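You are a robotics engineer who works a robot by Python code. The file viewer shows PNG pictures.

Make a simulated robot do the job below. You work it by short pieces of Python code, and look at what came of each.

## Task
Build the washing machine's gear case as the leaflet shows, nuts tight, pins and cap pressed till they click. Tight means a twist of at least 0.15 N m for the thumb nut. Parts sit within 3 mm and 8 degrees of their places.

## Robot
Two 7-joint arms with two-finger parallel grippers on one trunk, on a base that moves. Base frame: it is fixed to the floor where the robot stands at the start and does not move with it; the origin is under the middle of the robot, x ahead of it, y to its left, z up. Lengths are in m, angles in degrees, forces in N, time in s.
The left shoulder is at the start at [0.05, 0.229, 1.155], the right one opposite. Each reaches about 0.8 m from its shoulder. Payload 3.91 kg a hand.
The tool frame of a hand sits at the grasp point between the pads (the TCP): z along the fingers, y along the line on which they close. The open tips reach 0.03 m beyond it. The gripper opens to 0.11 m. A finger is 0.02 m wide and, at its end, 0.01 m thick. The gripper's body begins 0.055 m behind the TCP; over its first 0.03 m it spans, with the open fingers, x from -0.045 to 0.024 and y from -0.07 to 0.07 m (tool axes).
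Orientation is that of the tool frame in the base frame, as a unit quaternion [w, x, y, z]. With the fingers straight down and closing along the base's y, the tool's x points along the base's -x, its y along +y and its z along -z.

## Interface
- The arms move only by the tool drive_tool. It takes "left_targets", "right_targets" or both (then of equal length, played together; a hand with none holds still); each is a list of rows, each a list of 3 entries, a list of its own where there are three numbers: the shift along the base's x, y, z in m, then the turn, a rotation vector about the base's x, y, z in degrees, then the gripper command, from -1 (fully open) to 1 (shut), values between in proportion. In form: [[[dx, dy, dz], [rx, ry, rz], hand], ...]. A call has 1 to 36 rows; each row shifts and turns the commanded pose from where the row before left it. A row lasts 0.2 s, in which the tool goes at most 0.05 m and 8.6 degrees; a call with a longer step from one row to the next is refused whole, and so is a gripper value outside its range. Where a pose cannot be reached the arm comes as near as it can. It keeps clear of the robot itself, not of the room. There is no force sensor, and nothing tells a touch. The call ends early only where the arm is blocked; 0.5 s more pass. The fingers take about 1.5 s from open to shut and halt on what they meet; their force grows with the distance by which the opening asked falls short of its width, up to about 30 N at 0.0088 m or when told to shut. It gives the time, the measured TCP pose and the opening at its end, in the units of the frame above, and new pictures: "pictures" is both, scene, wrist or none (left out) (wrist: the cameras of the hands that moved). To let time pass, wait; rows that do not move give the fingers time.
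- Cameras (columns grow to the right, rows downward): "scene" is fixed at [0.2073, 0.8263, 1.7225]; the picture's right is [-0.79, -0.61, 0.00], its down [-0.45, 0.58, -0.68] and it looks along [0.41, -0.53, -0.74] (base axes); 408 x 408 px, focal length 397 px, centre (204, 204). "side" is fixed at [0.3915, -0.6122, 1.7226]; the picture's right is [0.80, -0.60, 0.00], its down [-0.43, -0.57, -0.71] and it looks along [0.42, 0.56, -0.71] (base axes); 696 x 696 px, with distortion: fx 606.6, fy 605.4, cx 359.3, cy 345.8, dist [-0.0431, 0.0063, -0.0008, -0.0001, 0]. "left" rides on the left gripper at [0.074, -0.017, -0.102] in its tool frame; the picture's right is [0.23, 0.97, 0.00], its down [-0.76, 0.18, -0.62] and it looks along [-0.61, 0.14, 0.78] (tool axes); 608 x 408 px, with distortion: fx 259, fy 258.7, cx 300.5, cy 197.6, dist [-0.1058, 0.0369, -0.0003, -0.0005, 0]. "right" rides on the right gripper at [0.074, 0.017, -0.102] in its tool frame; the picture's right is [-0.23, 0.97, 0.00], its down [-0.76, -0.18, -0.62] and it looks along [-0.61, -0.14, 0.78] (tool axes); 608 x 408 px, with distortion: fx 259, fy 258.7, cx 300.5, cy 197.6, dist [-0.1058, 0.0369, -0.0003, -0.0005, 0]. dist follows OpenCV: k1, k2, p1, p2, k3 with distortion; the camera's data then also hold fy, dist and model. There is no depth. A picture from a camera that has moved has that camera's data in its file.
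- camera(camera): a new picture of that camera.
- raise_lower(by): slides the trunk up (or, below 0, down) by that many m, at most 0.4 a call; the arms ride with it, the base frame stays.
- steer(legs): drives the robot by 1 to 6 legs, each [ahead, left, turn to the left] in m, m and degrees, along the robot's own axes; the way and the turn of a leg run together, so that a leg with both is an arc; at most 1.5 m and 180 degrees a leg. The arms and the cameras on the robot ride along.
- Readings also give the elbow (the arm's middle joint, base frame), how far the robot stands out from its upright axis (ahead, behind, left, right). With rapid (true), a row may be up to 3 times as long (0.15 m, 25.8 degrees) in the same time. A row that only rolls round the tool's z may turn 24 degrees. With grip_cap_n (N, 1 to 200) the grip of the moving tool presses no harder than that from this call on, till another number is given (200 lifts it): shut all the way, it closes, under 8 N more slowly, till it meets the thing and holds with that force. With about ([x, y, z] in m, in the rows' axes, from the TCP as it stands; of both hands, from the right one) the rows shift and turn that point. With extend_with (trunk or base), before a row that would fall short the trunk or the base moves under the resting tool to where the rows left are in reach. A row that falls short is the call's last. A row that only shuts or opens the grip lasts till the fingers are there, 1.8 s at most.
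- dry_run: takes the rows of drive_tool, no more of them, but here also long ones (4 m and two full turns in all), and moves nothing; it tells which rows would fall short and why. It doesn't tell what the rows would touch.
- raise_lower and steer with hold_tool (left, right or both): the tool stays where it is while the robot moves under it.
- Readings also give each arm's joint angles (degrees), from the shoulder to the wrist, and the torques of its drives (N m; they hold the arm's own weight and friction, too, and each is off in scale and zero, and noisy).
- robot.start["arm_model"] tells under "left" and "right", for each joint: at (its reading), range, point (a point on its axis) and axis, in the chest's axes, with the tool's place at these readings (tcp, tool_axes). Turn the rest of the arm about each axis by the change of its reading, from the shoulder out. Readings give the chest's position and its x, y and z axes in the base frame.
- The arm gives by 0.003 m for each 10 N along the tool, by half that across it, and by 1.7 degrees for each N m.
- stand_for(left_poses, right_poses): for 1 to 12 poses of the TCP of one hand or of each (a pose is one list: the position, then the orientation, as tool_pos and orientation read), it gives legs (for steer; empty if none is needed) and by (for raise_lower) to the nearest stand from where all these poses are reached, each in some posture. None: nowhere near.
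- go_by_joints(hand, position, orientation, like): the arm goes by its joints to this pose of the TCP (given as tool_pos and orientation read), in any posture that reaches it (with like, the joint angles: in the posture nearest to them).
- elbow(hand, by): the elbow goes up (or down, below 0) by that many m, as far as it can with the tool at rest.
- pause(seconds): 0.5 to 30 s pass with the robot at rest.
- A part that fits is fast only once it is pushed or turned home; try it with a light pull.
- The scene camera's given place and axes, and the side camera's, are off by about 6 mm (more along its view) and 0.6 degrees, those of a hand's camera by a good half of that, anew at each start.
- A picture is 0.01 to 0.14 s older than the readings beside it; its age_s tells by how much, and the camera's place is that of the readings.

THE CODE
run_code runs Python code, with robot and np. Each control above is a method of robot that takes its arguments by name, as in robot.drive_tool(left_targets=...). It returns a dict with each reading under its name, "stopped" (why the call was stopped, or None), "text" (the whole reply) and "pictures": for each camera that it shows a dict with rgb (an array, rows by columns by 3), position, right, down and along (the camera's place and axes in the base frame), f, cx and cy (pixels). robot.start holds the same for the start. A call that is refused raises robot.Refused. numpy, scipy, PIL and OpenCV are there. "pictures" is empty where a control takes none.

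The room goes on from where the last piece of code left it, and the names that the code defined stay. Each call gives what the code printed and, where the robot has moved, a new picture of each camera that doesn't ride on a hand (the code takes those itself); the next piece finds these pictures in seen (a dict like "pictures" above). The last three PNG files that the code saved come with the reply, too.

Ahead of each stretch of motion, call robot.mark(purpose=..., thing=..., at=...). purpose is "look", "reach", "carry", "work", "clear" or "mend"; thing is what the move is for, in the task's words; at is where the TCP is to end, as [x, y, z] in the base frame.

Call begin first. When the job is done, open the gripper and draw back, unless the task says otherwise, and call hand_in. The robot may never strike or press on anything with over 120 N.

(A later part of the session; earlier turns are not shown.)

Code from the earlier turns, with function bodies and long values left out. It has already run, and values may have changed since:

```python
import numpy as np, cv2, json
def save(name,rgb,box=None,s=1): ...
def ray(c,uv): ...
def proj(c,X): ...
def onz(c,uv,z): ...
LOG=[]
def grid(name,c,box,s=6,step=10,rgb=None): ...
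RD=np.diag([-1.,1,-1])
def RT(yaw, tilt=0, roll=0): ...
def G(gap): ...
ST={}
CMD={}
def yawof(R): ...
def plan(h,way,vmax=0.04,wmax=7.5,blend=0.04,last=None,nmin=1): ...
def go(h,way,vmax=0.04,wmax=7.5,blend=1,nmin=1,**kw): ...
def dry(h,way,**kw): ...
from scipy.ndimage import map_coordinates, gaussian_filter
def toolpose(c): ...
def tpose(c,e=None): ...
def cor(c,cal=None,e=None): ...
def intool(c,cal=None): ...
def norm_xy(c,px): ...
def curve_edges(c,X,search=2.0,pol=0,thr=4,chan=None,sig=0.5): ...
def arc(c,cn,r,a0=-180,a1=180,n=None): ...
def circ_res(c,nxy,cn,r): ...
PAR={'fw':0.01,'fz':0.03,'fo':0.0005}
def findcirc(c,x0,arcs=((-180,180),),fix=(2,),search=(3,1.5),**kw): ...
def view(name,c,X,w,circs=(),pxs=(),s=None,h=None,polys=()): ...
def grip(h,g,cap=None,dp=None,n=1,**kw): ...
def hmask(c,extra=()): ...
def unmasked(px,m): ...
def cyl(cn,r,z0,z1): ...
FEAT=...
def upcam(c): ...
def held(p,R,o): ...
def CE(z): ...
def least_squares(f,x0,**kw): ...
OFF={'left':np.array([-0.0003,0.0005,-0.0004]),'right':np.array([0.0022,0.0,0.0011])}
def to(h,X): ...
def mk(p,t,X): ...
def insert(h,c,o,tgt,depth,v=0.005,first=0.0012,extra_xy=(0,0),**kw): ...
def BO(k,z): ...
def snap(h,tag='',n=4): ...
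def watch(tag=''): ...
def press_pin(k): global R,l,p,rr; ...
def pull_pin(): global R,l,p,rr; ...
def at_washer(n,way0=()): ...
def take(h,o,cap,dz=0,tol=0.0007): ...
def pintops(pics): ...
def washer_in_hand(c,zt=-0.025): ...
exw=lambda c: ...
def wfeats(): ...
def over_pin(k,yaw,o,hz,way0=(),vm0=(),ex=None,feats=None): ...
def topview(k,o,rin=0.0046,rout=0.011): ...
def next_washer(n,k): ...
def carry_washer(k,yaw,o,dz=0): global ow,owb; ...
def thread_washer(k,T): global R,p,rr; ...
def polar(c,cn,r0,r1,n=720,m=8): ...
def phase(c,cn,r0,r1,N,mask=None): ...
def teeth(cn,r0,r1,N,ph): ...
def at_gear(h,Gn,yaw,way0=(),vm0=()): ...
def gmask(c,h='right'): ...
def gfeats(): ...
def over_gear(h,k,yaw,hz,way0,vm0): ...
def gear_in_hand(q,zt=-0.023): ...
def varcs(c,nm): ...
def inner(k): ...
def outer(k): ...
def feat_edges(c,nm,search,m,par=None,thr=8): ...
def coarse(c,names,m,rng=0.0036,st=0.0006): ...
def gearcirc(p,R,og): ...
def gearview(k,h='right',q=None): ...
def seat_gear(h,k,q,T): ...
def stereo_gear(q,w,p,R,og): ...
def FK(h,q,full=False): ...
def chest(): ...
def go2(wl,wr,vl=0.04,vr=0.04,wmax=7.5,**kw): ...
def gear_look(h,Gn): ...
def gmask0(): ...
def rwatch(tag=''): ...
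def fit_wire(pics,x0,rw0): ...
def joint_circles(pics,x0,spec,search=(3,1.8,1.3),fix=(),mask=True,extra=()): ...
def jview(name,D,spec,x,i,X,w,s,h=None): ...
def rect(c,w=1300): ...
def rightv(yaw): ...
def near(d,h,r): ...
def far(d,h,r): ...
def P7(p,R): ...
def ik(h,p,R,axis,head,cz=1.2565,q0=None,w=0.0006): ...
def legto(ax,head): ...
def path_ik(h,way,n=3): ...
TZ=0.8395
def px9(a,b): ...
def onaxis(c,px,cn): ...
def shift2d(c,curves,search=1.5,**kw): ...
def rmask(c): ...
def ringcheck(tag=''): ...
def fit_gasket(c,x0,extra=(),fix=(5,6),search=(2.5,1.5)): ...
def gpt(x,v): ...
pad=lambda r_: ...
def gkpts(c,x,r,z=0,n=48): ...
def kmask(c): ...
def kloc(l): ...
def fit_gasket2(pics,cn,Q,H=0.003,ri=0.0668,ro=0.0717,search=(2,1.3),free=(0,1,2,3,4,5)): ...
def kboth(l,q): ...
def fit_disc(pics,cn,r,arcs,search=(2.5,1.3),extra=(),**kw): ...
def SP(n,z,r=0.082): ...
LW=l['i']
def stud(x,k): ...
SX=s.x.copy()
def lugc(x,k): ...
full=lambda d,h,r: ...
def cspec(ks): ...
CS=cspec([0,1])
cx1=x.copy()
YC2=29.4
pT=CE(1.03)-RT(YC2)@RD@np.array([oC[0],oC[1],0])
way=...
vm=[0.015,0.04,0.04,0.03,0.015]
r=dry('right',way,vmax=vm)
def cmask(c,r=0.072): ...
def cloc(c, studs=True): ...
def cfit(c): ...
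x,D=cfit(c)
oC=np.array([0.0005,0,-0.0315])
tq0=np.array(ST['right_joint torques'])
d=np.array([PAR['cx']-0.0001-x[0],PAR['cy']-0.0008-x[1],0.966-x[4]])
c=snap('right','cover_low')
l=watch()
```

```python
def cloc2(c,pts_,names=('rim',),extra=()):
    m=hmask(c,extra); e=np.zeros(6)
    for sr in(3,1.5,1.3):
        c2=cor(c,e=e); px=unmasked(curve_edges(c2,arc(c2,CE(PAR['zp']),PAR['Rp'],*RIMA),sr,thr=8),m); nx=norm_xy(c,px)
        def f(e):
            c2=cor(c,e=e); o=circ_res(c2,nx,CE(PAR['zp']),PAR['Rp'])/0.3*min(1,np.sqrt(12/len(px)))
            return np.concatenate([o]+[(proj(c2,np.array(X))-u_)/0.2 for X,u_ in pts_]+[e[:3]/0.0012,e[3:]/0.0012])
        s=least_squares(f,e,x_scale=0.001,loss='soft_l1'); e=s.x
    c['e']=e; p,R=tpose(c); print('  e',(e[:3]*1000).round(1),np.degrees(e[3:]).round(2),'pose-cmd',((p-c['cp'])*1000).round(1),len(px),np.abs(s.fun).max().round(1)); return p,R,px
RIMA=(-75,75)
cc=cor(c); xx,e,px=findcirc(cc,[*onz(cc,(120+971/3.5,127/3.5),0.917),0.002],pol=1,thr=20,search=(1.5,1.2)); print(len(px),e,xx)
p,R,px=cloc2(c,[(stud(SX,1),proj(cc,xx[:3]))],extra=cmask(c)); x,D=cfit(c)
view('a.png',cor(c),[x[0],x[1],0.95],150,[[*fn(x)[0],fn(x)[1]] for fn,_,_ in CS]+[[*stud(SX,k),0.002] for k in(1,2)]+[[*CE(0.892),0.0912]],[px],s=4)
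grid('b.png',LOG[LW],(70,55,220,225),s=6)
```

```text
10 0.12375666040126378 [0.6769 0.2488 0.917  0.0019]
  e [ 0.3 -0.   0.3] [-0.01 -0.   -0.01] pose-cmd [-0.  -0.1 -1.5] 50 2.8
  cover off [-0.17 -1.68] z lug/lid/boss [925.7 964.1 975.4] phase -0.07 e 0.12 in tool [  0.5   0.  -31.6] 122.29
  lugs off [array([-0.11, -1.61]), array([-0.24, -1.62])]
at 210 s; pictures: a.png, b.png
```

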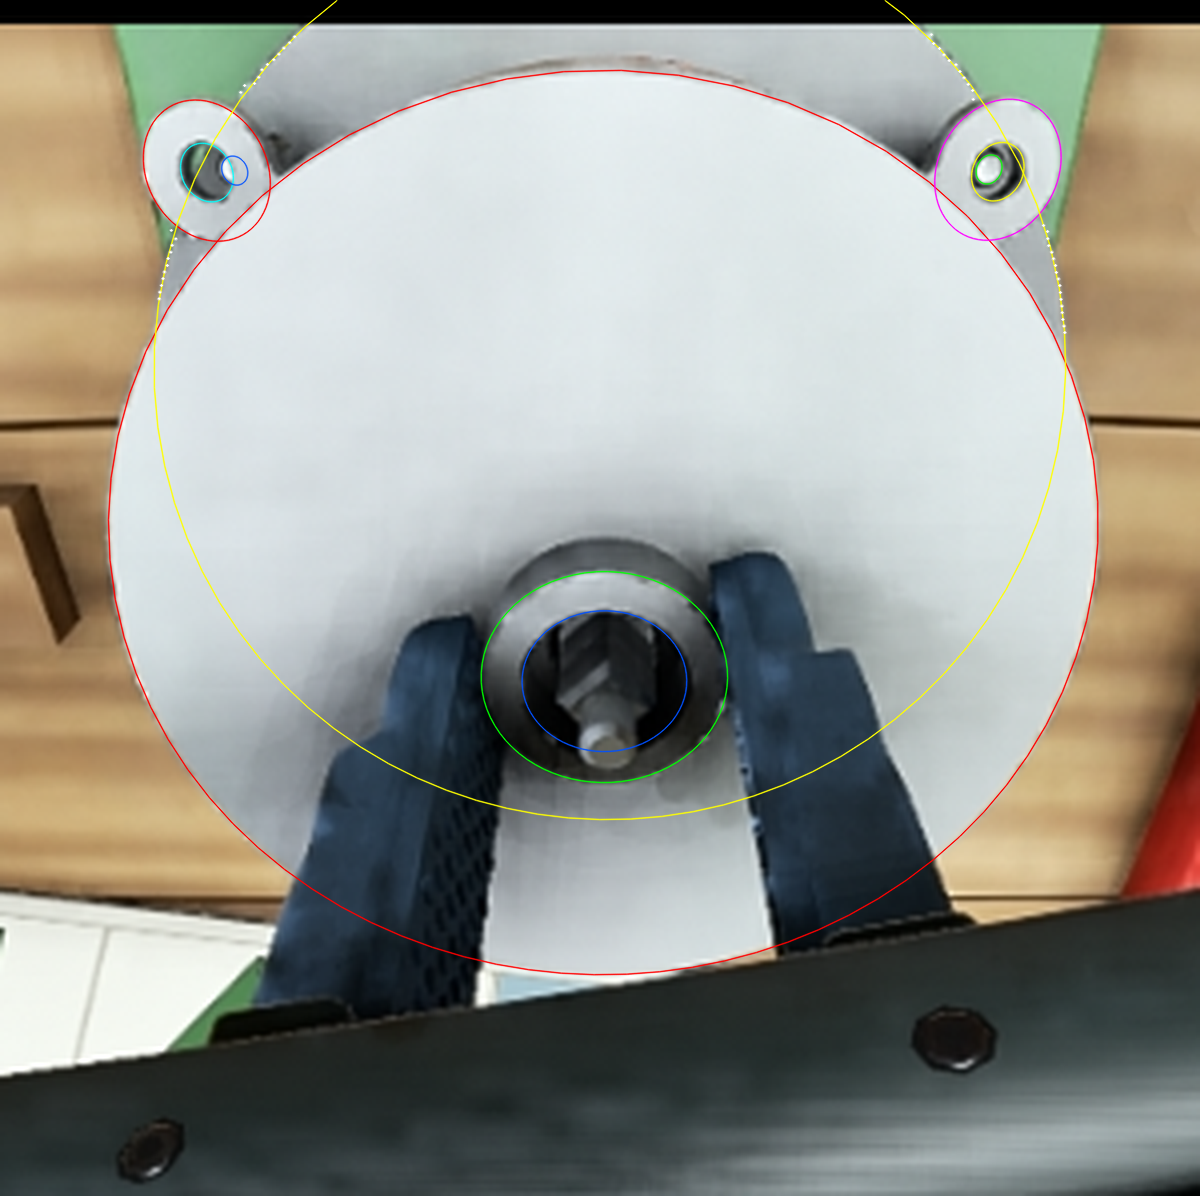

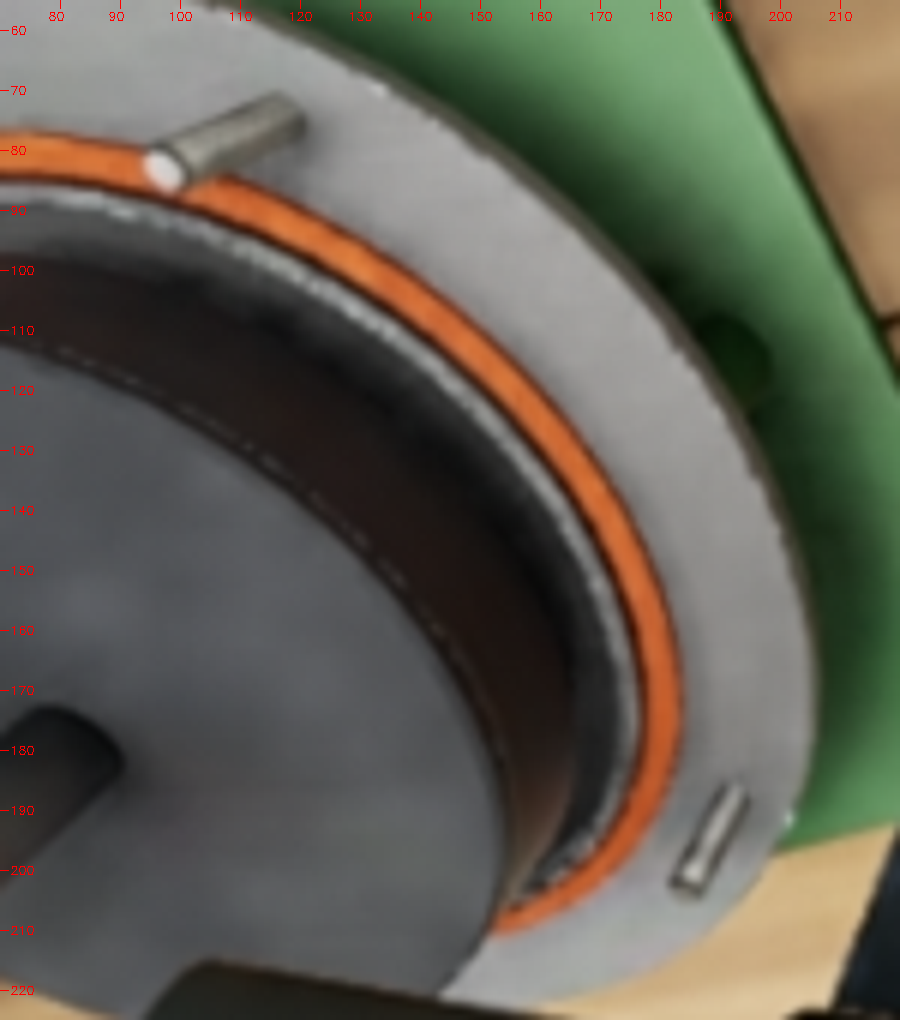

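```python
insert('right',c,oC,CE(x[4]),0.0205,v=0.005,first=0.001)
c=snap('right','cover_low2'); l=watch(); print((np.array(ST['right_joint torques'])-tq0).round(2))
cc=cor(c); P_=[]
g=gaussian_filter(np.asarray(c['rgb'],float).mean(2),0.7)
save('a.png',c['rgb'],box=(120,0,480,260),s=3.5); save('b.png',l['rgb'],box=(0,0,300,300),s=3.5)
```

```text
right t=211.8 pos [0.7483 0.2089 0.975 ] uv [ 0.7769 -0.0095] err_mm [-0.7 -1.  -1.6] rot_err [-0.28  0.16 -0.23] yaw 29.3 gap 0.032 q [93.9, -7.1, -110.9, 85.0, -83.8, 69.3, -102.5] stop None
[-0.69 -1.31 -0.28 -0.02 -0.12  0.04 -0.03]
at 212 s; pictures: scene, side, a.png, b.png
```

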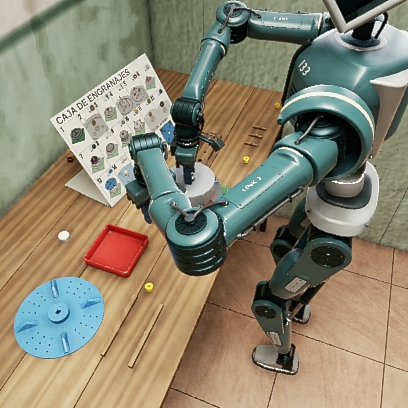

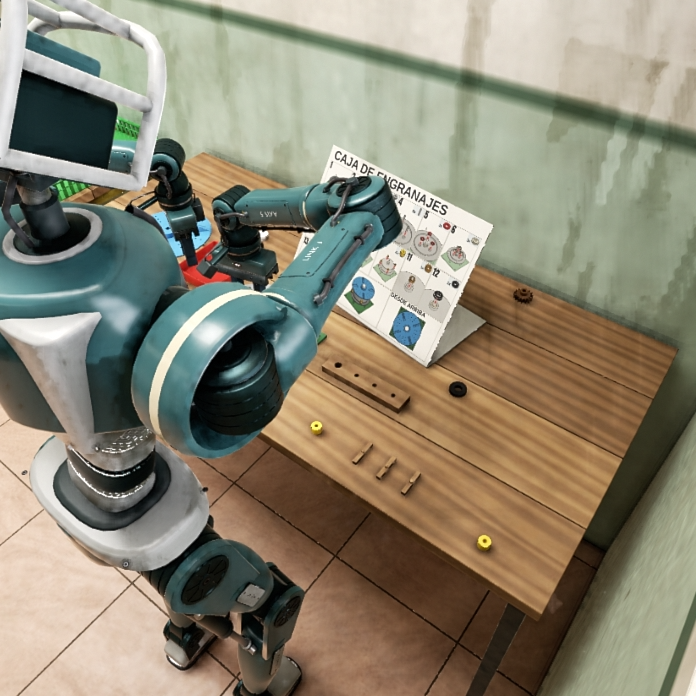

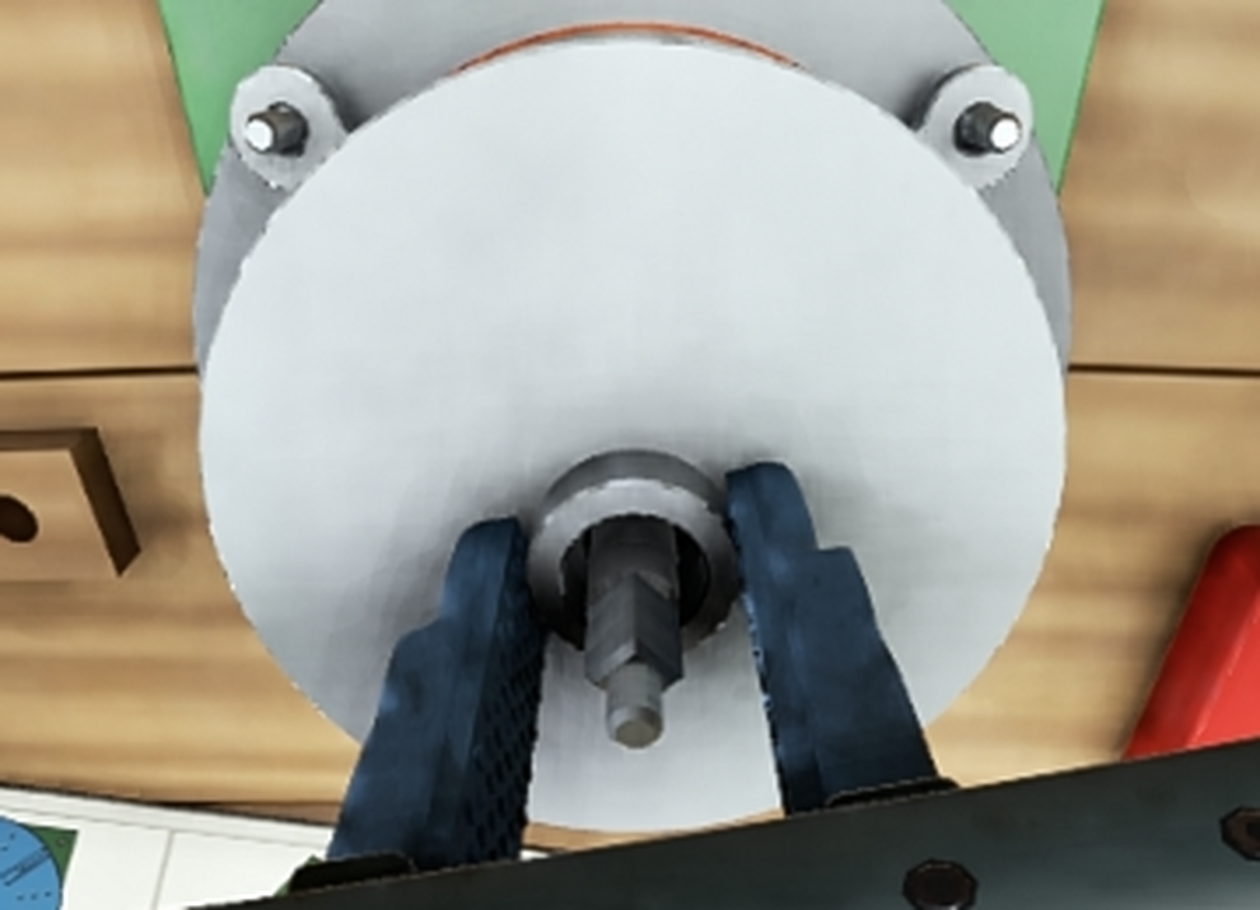

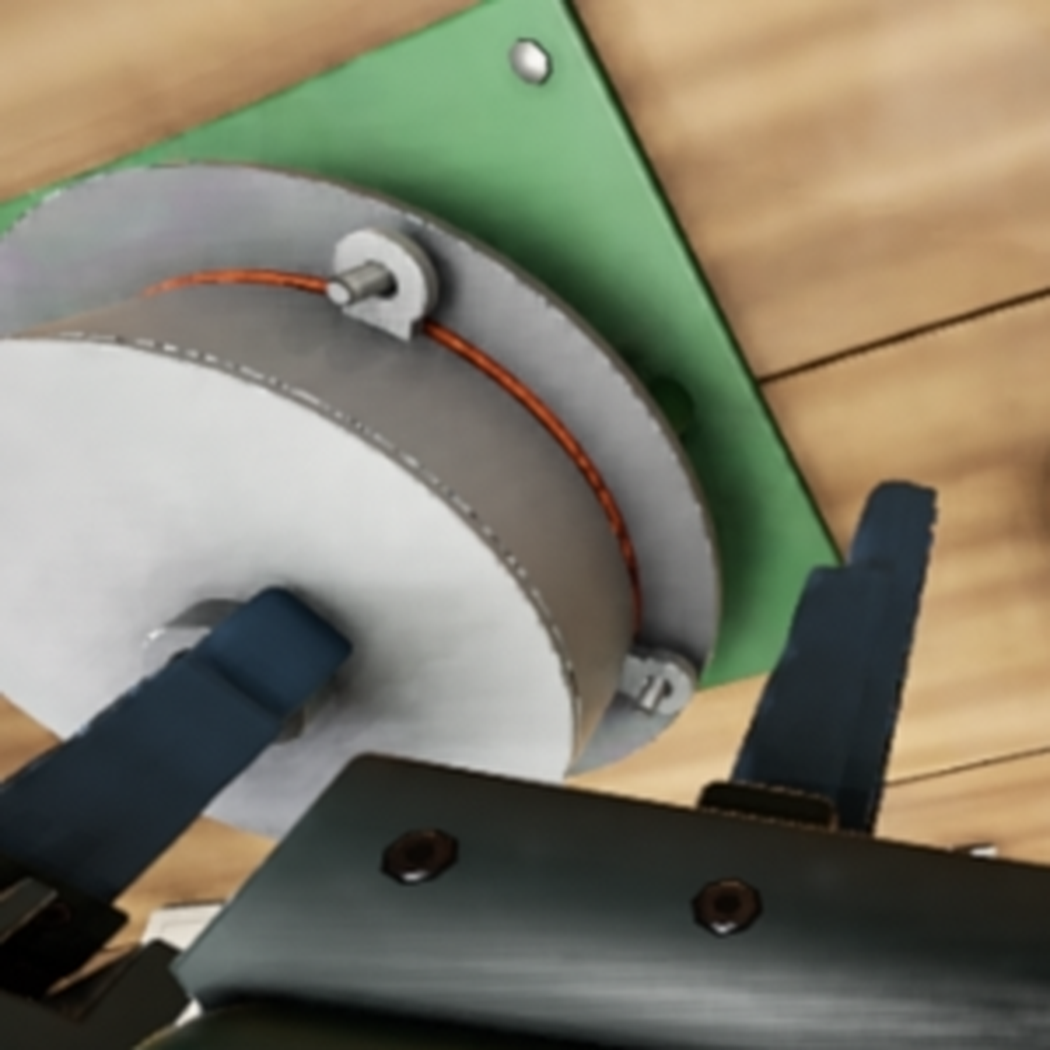

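```python
def studpx(c,k,guess):
    cc=cor(c); xx,e,px=findcirc(cc,[*onz(cc,guess,0.917),0.002],pol=1,thr=20,search=(1.5,1.2)); return (stud(SX,k),proj(cc,xx[:3]))
P_=[studpx(c,1,(120+1003/3.5,133/3.5)),studpx(c,2,(120+258/3.5,133/3.5))]
p,R,px=cloc2(c,P_,extra=cmask(c)); x,D=cfit(c)
off=x[:2]-CE(0)[:2]
if np.linalg.norm(off)<0.0015:
    insert('right',c,oC,CE(x[4]),x[4]-0.9368,v=0.003,first=0.0004)
    c=snap('right','cover_down'); l=watch(); print((np.array(ST['right_joint torques'])-tq0).round(2))
    cc=cor(c,e=np.zeros(6)); P_=[studpx(c,k,proj(cc,np.array(stud(SX,k)))) for k in(1,2)]
    p,R,px=cloc2(c,P_,extra=cmask(c)); x,D=cfit(c)
    save('a.png',c['rgb'],box=(120,0,480,260),s=3.5); save('b.png',l['rgb'],box=(0,0,300,300),s=3.5)
```

```text
e [ 0.9  0.5 -0.2] [-0.    0.   -0.01] pose-cmd [ 0.9  0.2 -2.7] 81 1.9
  cover off [0.76 0.23] z lug/lid/boss [903.7 942.3 953.9] phase -0.02 e 0.13 in tool [  0.4   0.  -31.6] 122.28
  lugs off [array([0.78, 0.23]), array([0.75, 0.25])]
right t=212.8 pos [0.7484 0.2082 0.9715] uv [ 0.7768 -0.0102] err_mm [ 0.3 -1.4  0.5] rot_err [-0.14  0.08 -0.23] yaw 29.3 gap 0.032 q [93.5, -7.1, -111.2, 85.0, -84.2, 68.9, -102.2] stop None
[-2.88 -1.12 -1.2   0.83 -0.18 -0.37 -0.07]
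  e [ 0.1  1.  -0.7] [ 0.01 -0.01  0.36] pose-cmd [ 0.5  0.2 -0.9] 83 9.3
  cover off [-0.28  0.32] z lug/lid/boss [900.  938.5 949.6] phase 0.22 e 0.11 in tool [  0.6   0.1 -31.6] 122.2
  lugs off [array([-0.42,  0.03]), array([0.01, 0.18])]
at 213 s; pictures: scene, side, a.png, b.png
```

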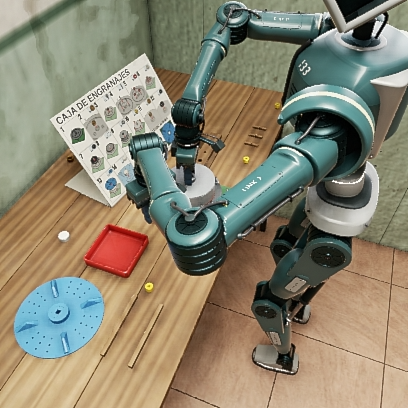

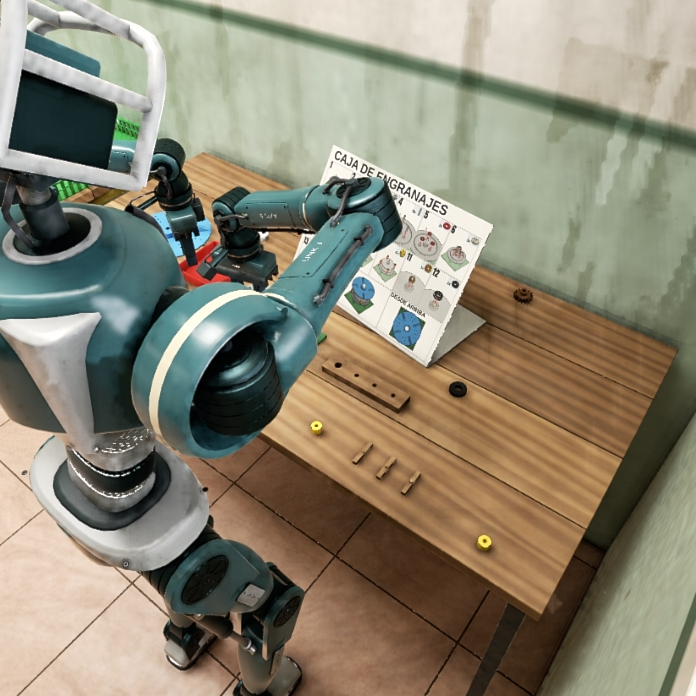

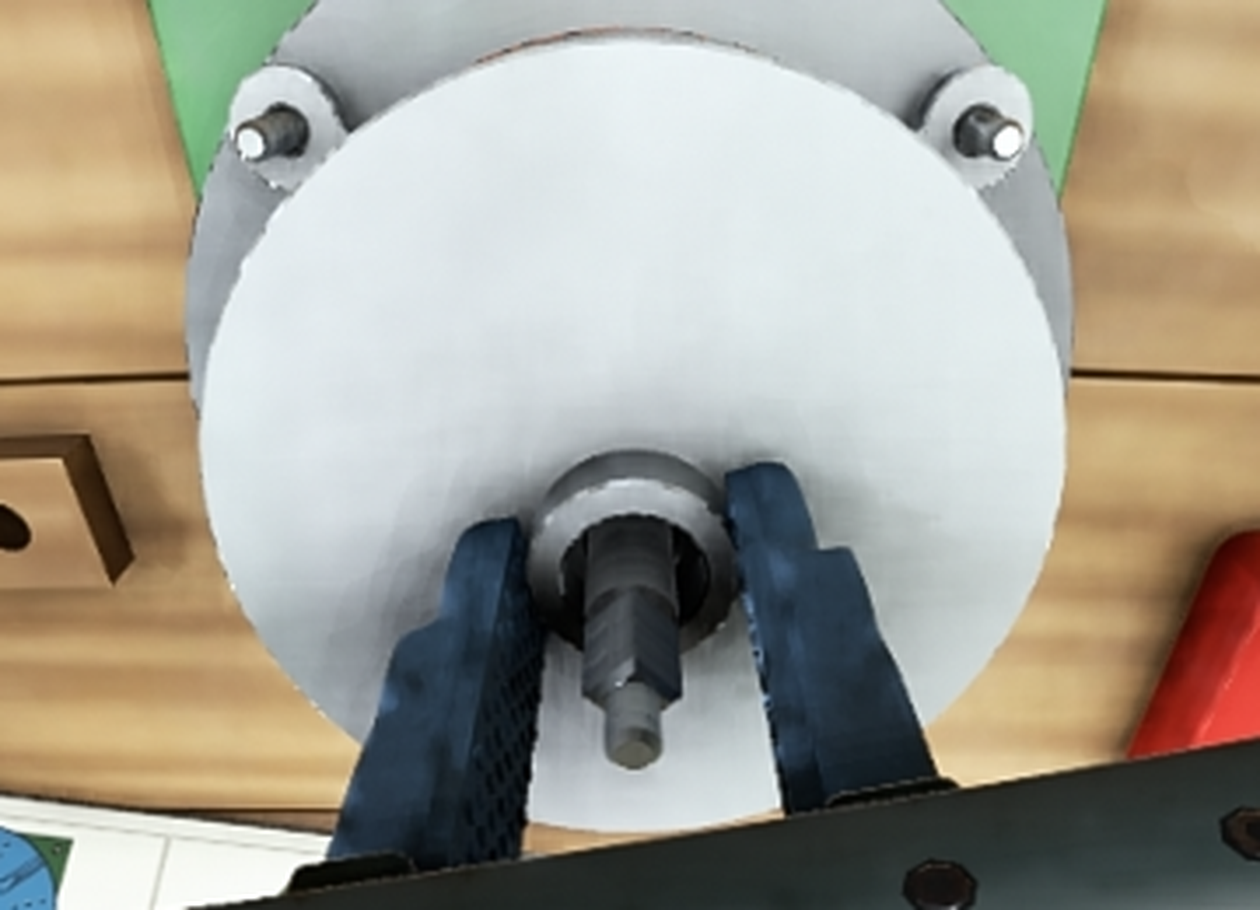

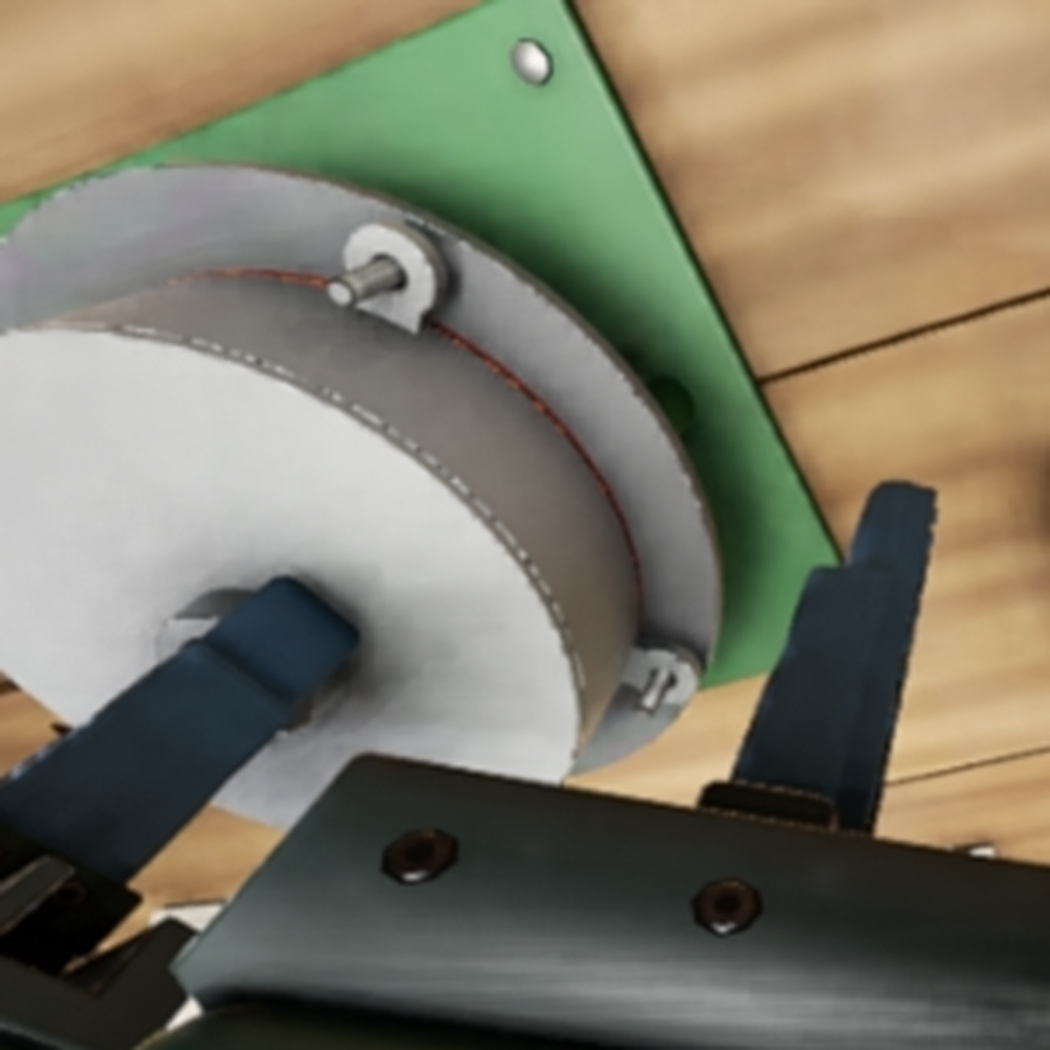

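```python
def fwd(yaw): return np.array([np.cos(np.radians(yaw)),np.sin(np.radians(yaw)),0])
EO=0.006
NA=np.array([0.721,-0.044,0]); NC=np.array([0.603,0.348,0])
mk('clear','cover',CE(1.0)-0.03*fwd(29))
grip('right',G(0.046),dp=[0,0,0.0012])
c=snap('right','cover_rel'); cc=cor(c,e=np.zeros(6))
P_=[studpx(c,1,(120+1007/3.5,140/3.5)),studpx(c,2,(120+250/3.5,143/3.5))]; p,R,px=cloc2(c,P_,extra=cmask(c)); x,D=cfit(c); CVX=x.copy()
yA,yC=40,-15
wr=[(CMD['right'][0]-0.012*fwd(29)+[0,0,0.025],None,None),(CMD['right'][0]-0.045*fwd(29)+[0,-0.01,0.04],None,G(0.04)),(NA-EO*fwd(yA)+[0,0.04,0.96],RT(yA),G(0.036)),(to('right',NA-EO*fwd(yA)+[0,0,0.9]),None,None)]
wl=[(NC-EO*fwd(yC)+[0.01,0.01,0.95],RT(yC),G(0.036)),(to('left',NC-EO*fwd(yC)+[0,0,0.9]),None,None)]
def dry2(wl,wr,vl,vr,wmax=7.5):
    a_,ea=plan('left',wl,vl,wmax); b_,eb=plan('right',wr,vr,wmax); n=max(len(a_),len(b_)); pad=lambda r_:r_+[[[0,0,0],[0,0,0],r_[-1][2]]]*(n-len(r_))
    r=robot.dry_run(left_targets=pad(a_)[:36],right_targets=pad(b_)[:36]); print(len(a_),len(b_),r['text']); return 'short' not in r['text']
vl=[0.02,0.015]; vr=[0.02,0.025,0.04,0.022]
if dry2(wl,wr,vl,vr):
    mk('reach','thumb nuts',NC+[0,0,0.872]); go2(wl,wr,vl,vr)
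    l=snap('left','nut_pre'); q=snap('right','nut_pre')
    save('a.png',l['rgb'],s=2); save('b.png',q['rgb'],s=2)
```

```text
right t=213.5 pos [0.7486 0.2098 0.9709] uv [ 0.7774 -0.0087] err_mm [ 0.5  0.2 -1.3] rot_err [0.   0.   0.25] yaw 29.8 gap 0.047 q [93.4, -7.1, -111.3, 85.1, -84.3, 68.8, -102.7] stop None
  e [ 0.4 -0.4 -0.3] [ 0.01 -0.01 -0.03] pose-cmd [ 0.7  0.4 -2.3] 88 1.8
  cover off [-0.03  0.49] z lug/lid/boss [900.9 939.4 950.7] phase -0.1 e 0.17 in tool [  0.6   0.1 -30.5] 121.65
  lugs off [array([0.04, 0.6 ]), array([-0.15,  0.57])]
11 13 every row is in reach
left t=216.6 pos [0.5963 0.3508 0.9002] uv [0.6708 0.1693] err_mm [0.1 1.7 0.7] rot_err [ 0.    0.   -0.06] yaw -15.1 gap 0.0357 q [62.7, 76.0, -101.5, 132.6, -122.4, 67.9, -147.9] stop None
right t=216.6 pos [ 0.7177 -0.0492  0.8975] uv [ 0.675  -0.2487] err_mm [ 0.9 -0.3 -2.5] rot_err [-0.04  0.11 -0.01] yaw 40.0 gap 0.0358 q [89.3, 32.8, -129.5, 130.1, -118.7, 61.1, -98.4] stop None
at 217 s; pictures: scene, side, a.png, b.png
```

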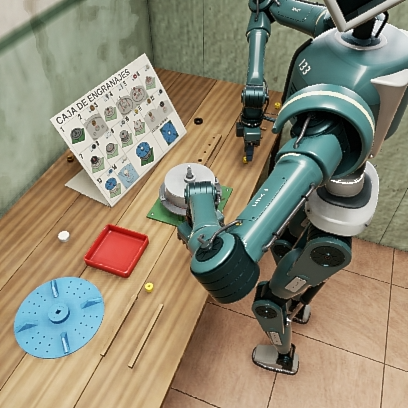

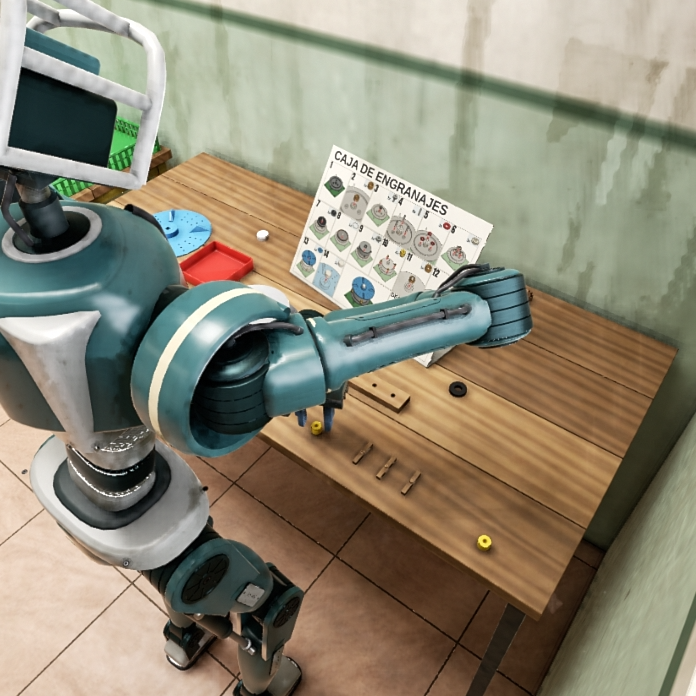

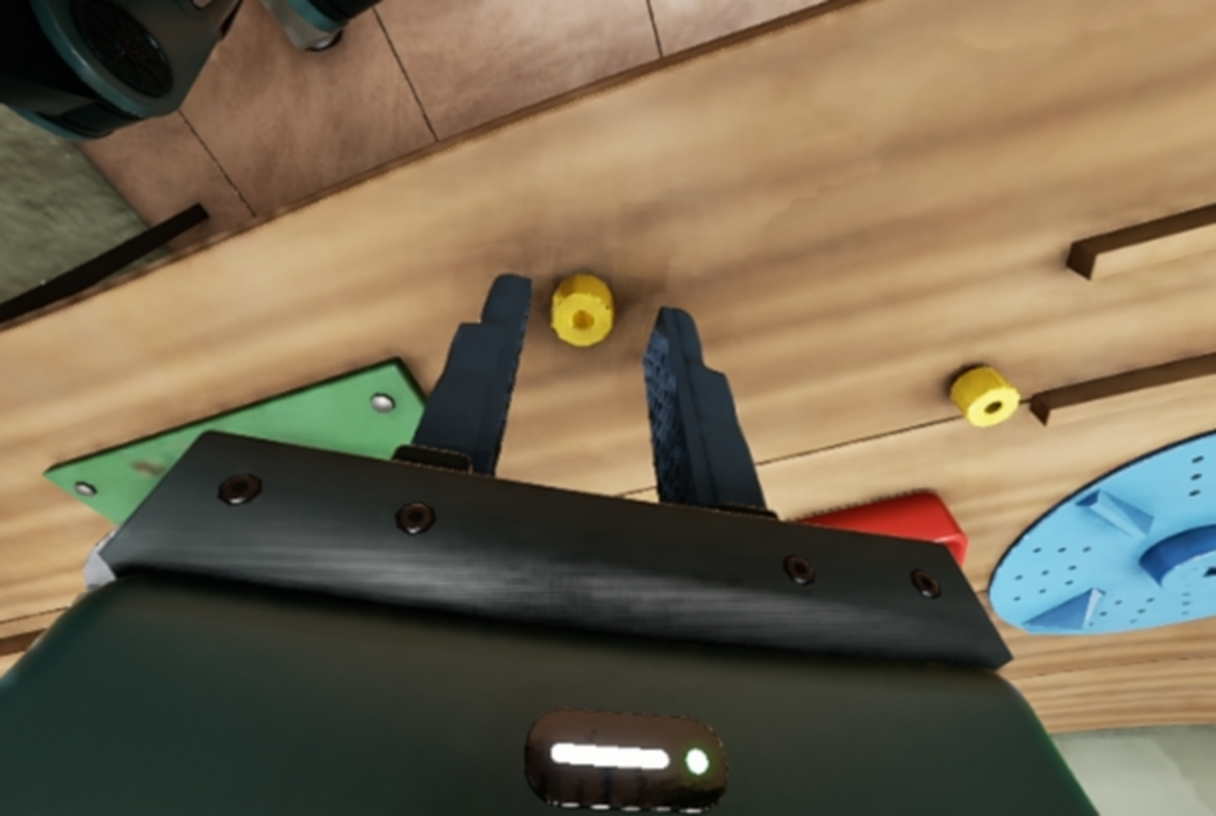

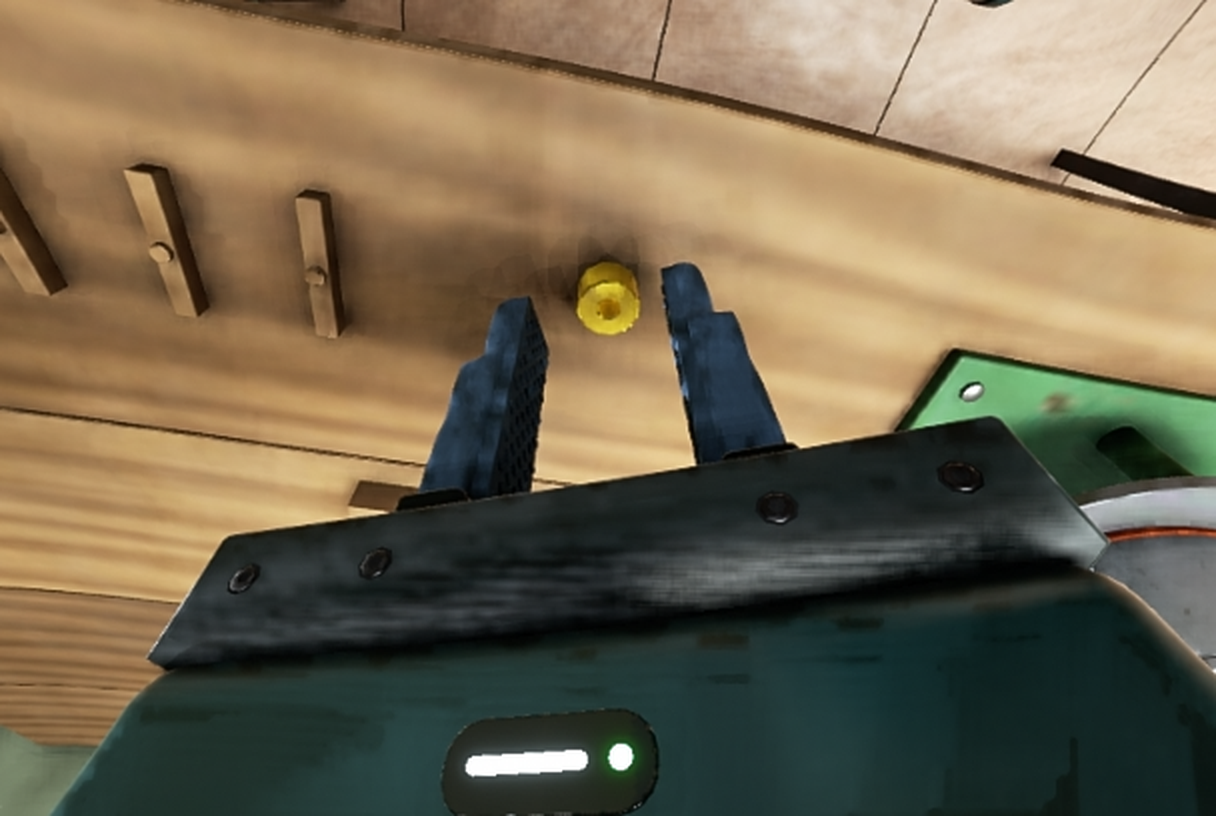

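```python
YEL=dict(chan=[0.3,0.7,-1],thr=6,pol=1)
NS=[(lambda x:([x[0],x[1],x[3]],x[4]),lambda d,h,r:[(88,272)],YEL),(lambda x:([x[0],x[1],x[2]],x[4]),lambda d,h,r:[(-75,75)],YEL)]
NX={}
for c_,N_,pc in((l,NC,(582/2,318/2)),(q,NA,(608/2,307/2))):
    cc=cor(c_); g_=onz(cc,pc,0.8555)
    x,e,D=joint_circles([c_['i']],[g_[0],g_[1],TZ,0.8555,0.0102],NS,fix=(2,)); print(x.round(4),e,[len(d[2]) for d in D]); NX[c_['cam']]=x
    NX[c_['cam']+'im']=np.hstack([view(None,cc,[x[0],x[1],0.85],26,s=11),jview(None,D,NS,x,c_['i'],[x[0],x[1],0.85],26,11)])
save('a.png',NX['leftim']); save('b.png',NX['rightim'])
save('c.png',np.hstack([view(None,cor(LOG[LW]),[0.645,0.503,0.85],24,s=12),view(None,cor(l),[0.645,0.503,0.85],24,s=12)[:576]]))
```

```text
[0.6055 0.3471 0.8395 0.8526 0.01  ] 0.08099956702046962 [31, 24]
[ 0.7242 -0.0429  0.8395  0.8521  0.01  ] 0.07192622574225802 [32, 25]
Traceback (most recent call last):
  File "code152", line 9, in <module>
    save('c.png',np.hstack([view(None,cor(LOG[LW]),[0.645,0.503,0.85],24,s=12),view(None,cor(l),[0.645,0.503,0.85],24,s=12)[:576]]))
                 ~~~~~~~~~^^^^^^^^^^^^^^^^^^^^^^^^^^^^^^^^^^^^^^^^^^^^^^^^^^^^^^^^^^^^^^^^^^^^^^^^^^^^^^^^^^^^^^^^^^^^^^^^^^^^^^^^^
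ValueError: all the input array dimensions except for the concatenation axis must match exactly, but along dimension 0, the array at index 0 has size 564 and the array at index 1 has size 576
at 217 s; pictures: a.png, b.png
```

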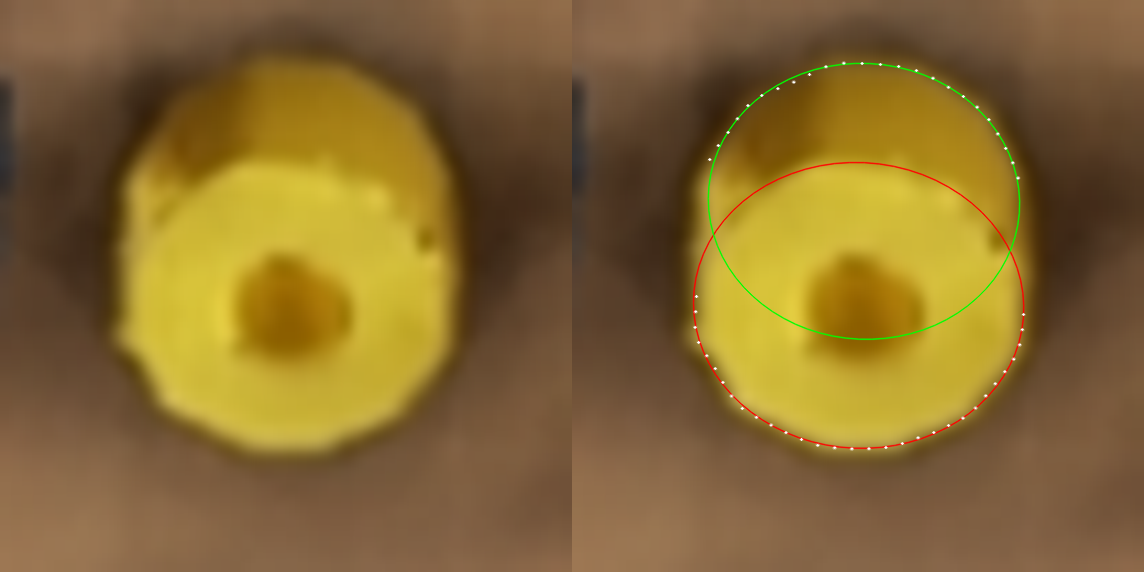

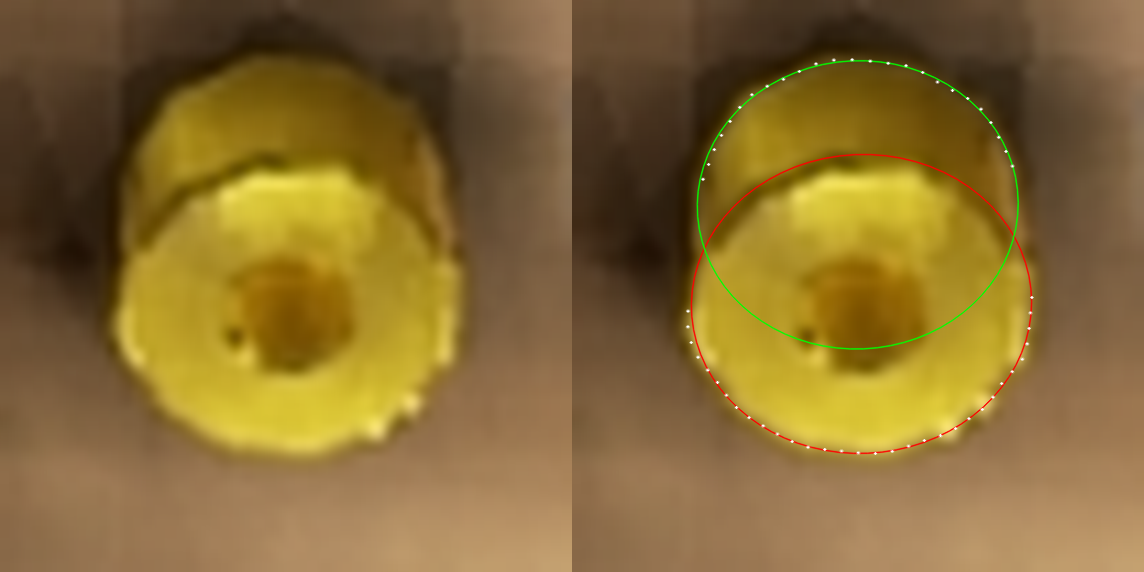

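```python
def ontoolx(c,px,x0):
    o,v=ray(intool(c),px); return (o+v*(x0-o[0])/v[0])
for c_ in(l,q):
    ct=intool(c_); ys,zs=np.meshgrid(np.linspace(-0.05,0.05,1000),np.linspace(-0.05,0.04,900))
    X=np.stack([0*ys+0.0096,ys,zs],-1).reshape(-1,3); P=proj(ct,X).reshape(900,1000,2).astype(np.float32)-0.5
    im=cv2.remap(np.clip(np.asarray(c_['rgb'],float)*1.5,0,255).astype(np.uint8),P[...,0],P[...,1],cv2.INTER_CUBIC)
    for k in range(0,1000,50): cv2.line(im,(k,0),(k,900),(255,0,0) if k%100==0 else (0,120,255),1); cv2.putText(im,str((k-500)//10),(k+2,14),0,0.45,(255,255,0),1)
    for k in range(0,900,100): cv2.line(im,(0,k),(1000,k),(255,0,0),1); cv2.putText(im,str((k-500)//10),(2,k+28),0,0.45,(0,255,0),1)
    save('a.png' if c_ is l else 'b.png',im); print(c_['gap'])
```

```text
0.0357
0.0358
at 217 s; pictures: a.png, b.png
```

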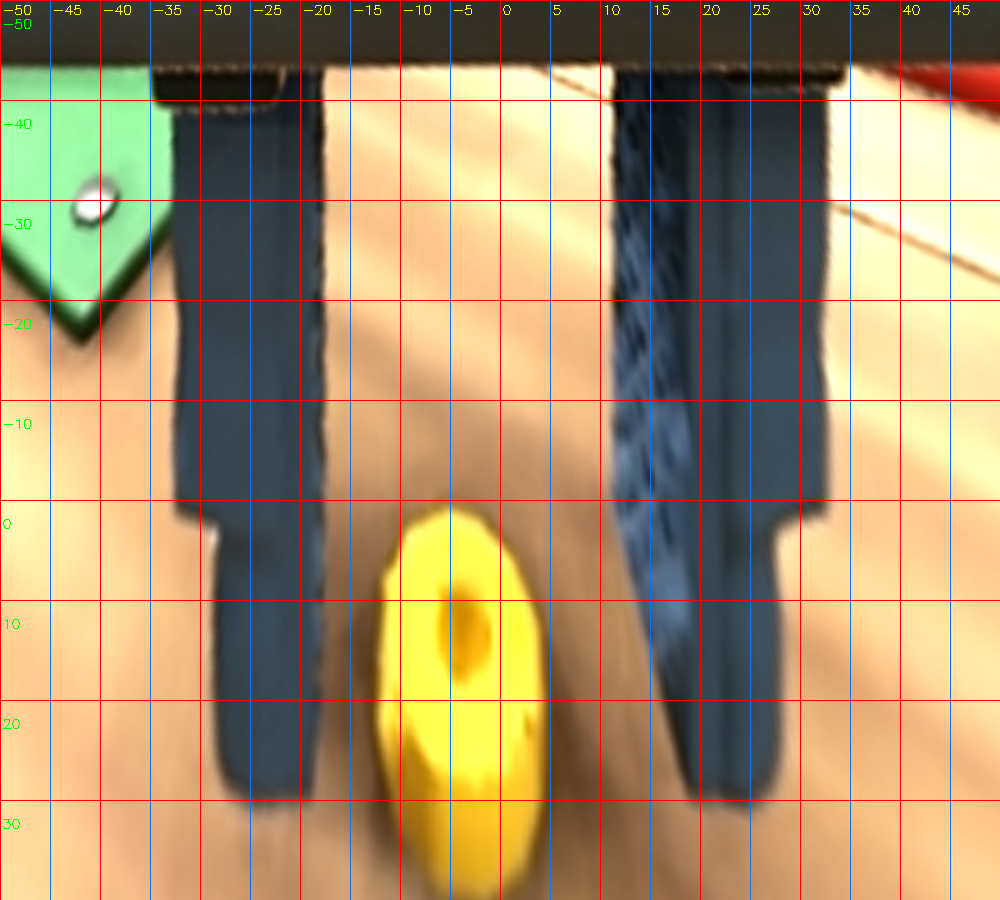

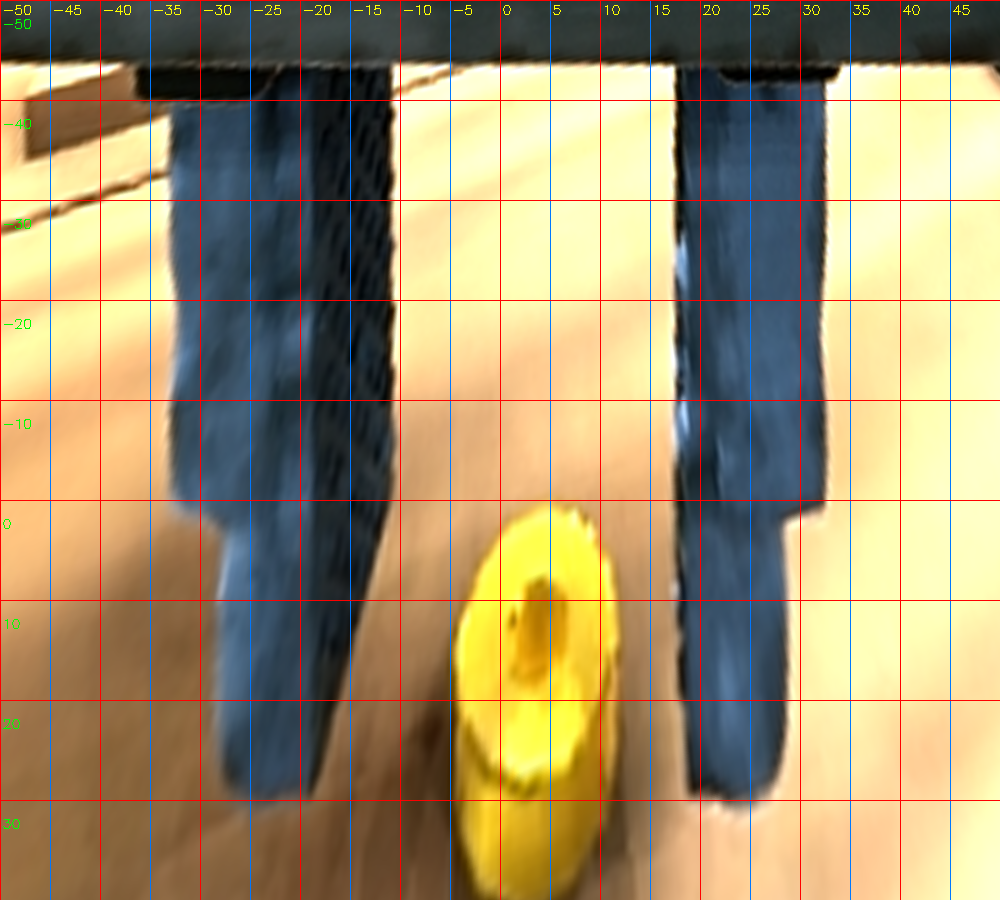

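```python
NH=0.013; NR=0.010
def nutgo(c_,x):
    h=c_['cam']; p,R=tpose(c_); return CMD[h][0]+np.array([x[0],x[1],TZ+0.0033+0.0297])-EO*fwd(yawof(R))-p
go2([(nutgo(l,NX['left']),None,G(0.03))],[(nutgo(q,NX['right']),None,G(0.03))],0.014,0.014)
def nutfit(c_,o0,extra=(),fixz=False):
    """nut's top centre in the z-up tool frame"""
    cu=upcam(c_); m=hmask(c_,extra) if c_['gap']>0.024 else np.zeros(c_['rgb'].shape[:2],bool); x=np.array(o0,float); held_=c_['gap']<0.024
    for sr in(3,1.8,1.3):
        top=unmasked(curve_edges(cu,arc(cu,x,NR,*((140,220) if held_ else (88,272)),n=24),sr,**YEL),m); bot=unmasked(curve_edges(cu,arc(cu,x-[0,0,NH],NR,*((-40,40) if held_ else (-75,75)),n=20),sr,**YEL),m)
        nt,nb=norm_xy(cu,top),norm_xy(cu,bot)
        f=lambda y:np.r_[circ_res(cu,nt,y,NR),circ_res(cu,nb,y-[0,0,NH],NR),(y[2]-o0[2])/(0.00002 if fixz else 0.001)*0.3]
        s=least_squares(f,x,loss='soft_l1',f_scale=0.3,x_scale=0.001); x=s.x
    return x,round(float(np.median(np.abs(s.fun))),2),len(top),len(bot)
ON={}; ims=[]
for h in('left','right'):
    c_=snap(h,'nut_at'); p,R=tpose(c_); o0=np.array([EO,0,TZ+NH-p[2]]); o,e,n1,n2=nutfit(c_,o0); ON[h]=o; print(h,(o*1000).round(2),(o0*1000).round(1),e,n1,n2)
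    ims.append(view(None,upcam(c_),o,45,[[*o,NR],[*(o-[0,0,NH]),NR]],s=7))
save('a.png',np.hstack(ims))
```

```text
left t=217.7 pos [0.6009 0.349  0.8712] uv [0.6747 0.1663] err_mm [ 0.7  1.7 -0.8] rot_err [0.   0.   0.07] yaw -14.9 gap 0.0303 q [59.8, 72.5, -102.7, 128.5, -125.5, 65.2, -146.4] stop None
right t=217.7 pos [ 0.7182 -0.0472  0.8736] uv [ 0.6761 -0.2469] err_mm [-0.1 -0.3 -0.7] rot_err [-0.04  0.11 -0.01] yaw 40.0 gap 0.0298 q [84.1, 32.5, -128.8, 126.6, -122.1, 61.2, -99.1] stop None
left [  4.08   0.33 -17.39] [  6.    0.  -18.8] 0.12 24 20
right [  7.06  -0.28 -19.33] [  6.    0.  -19.7] 0.15 24 20
at 218 s; pictures: scene, side, a.png
```

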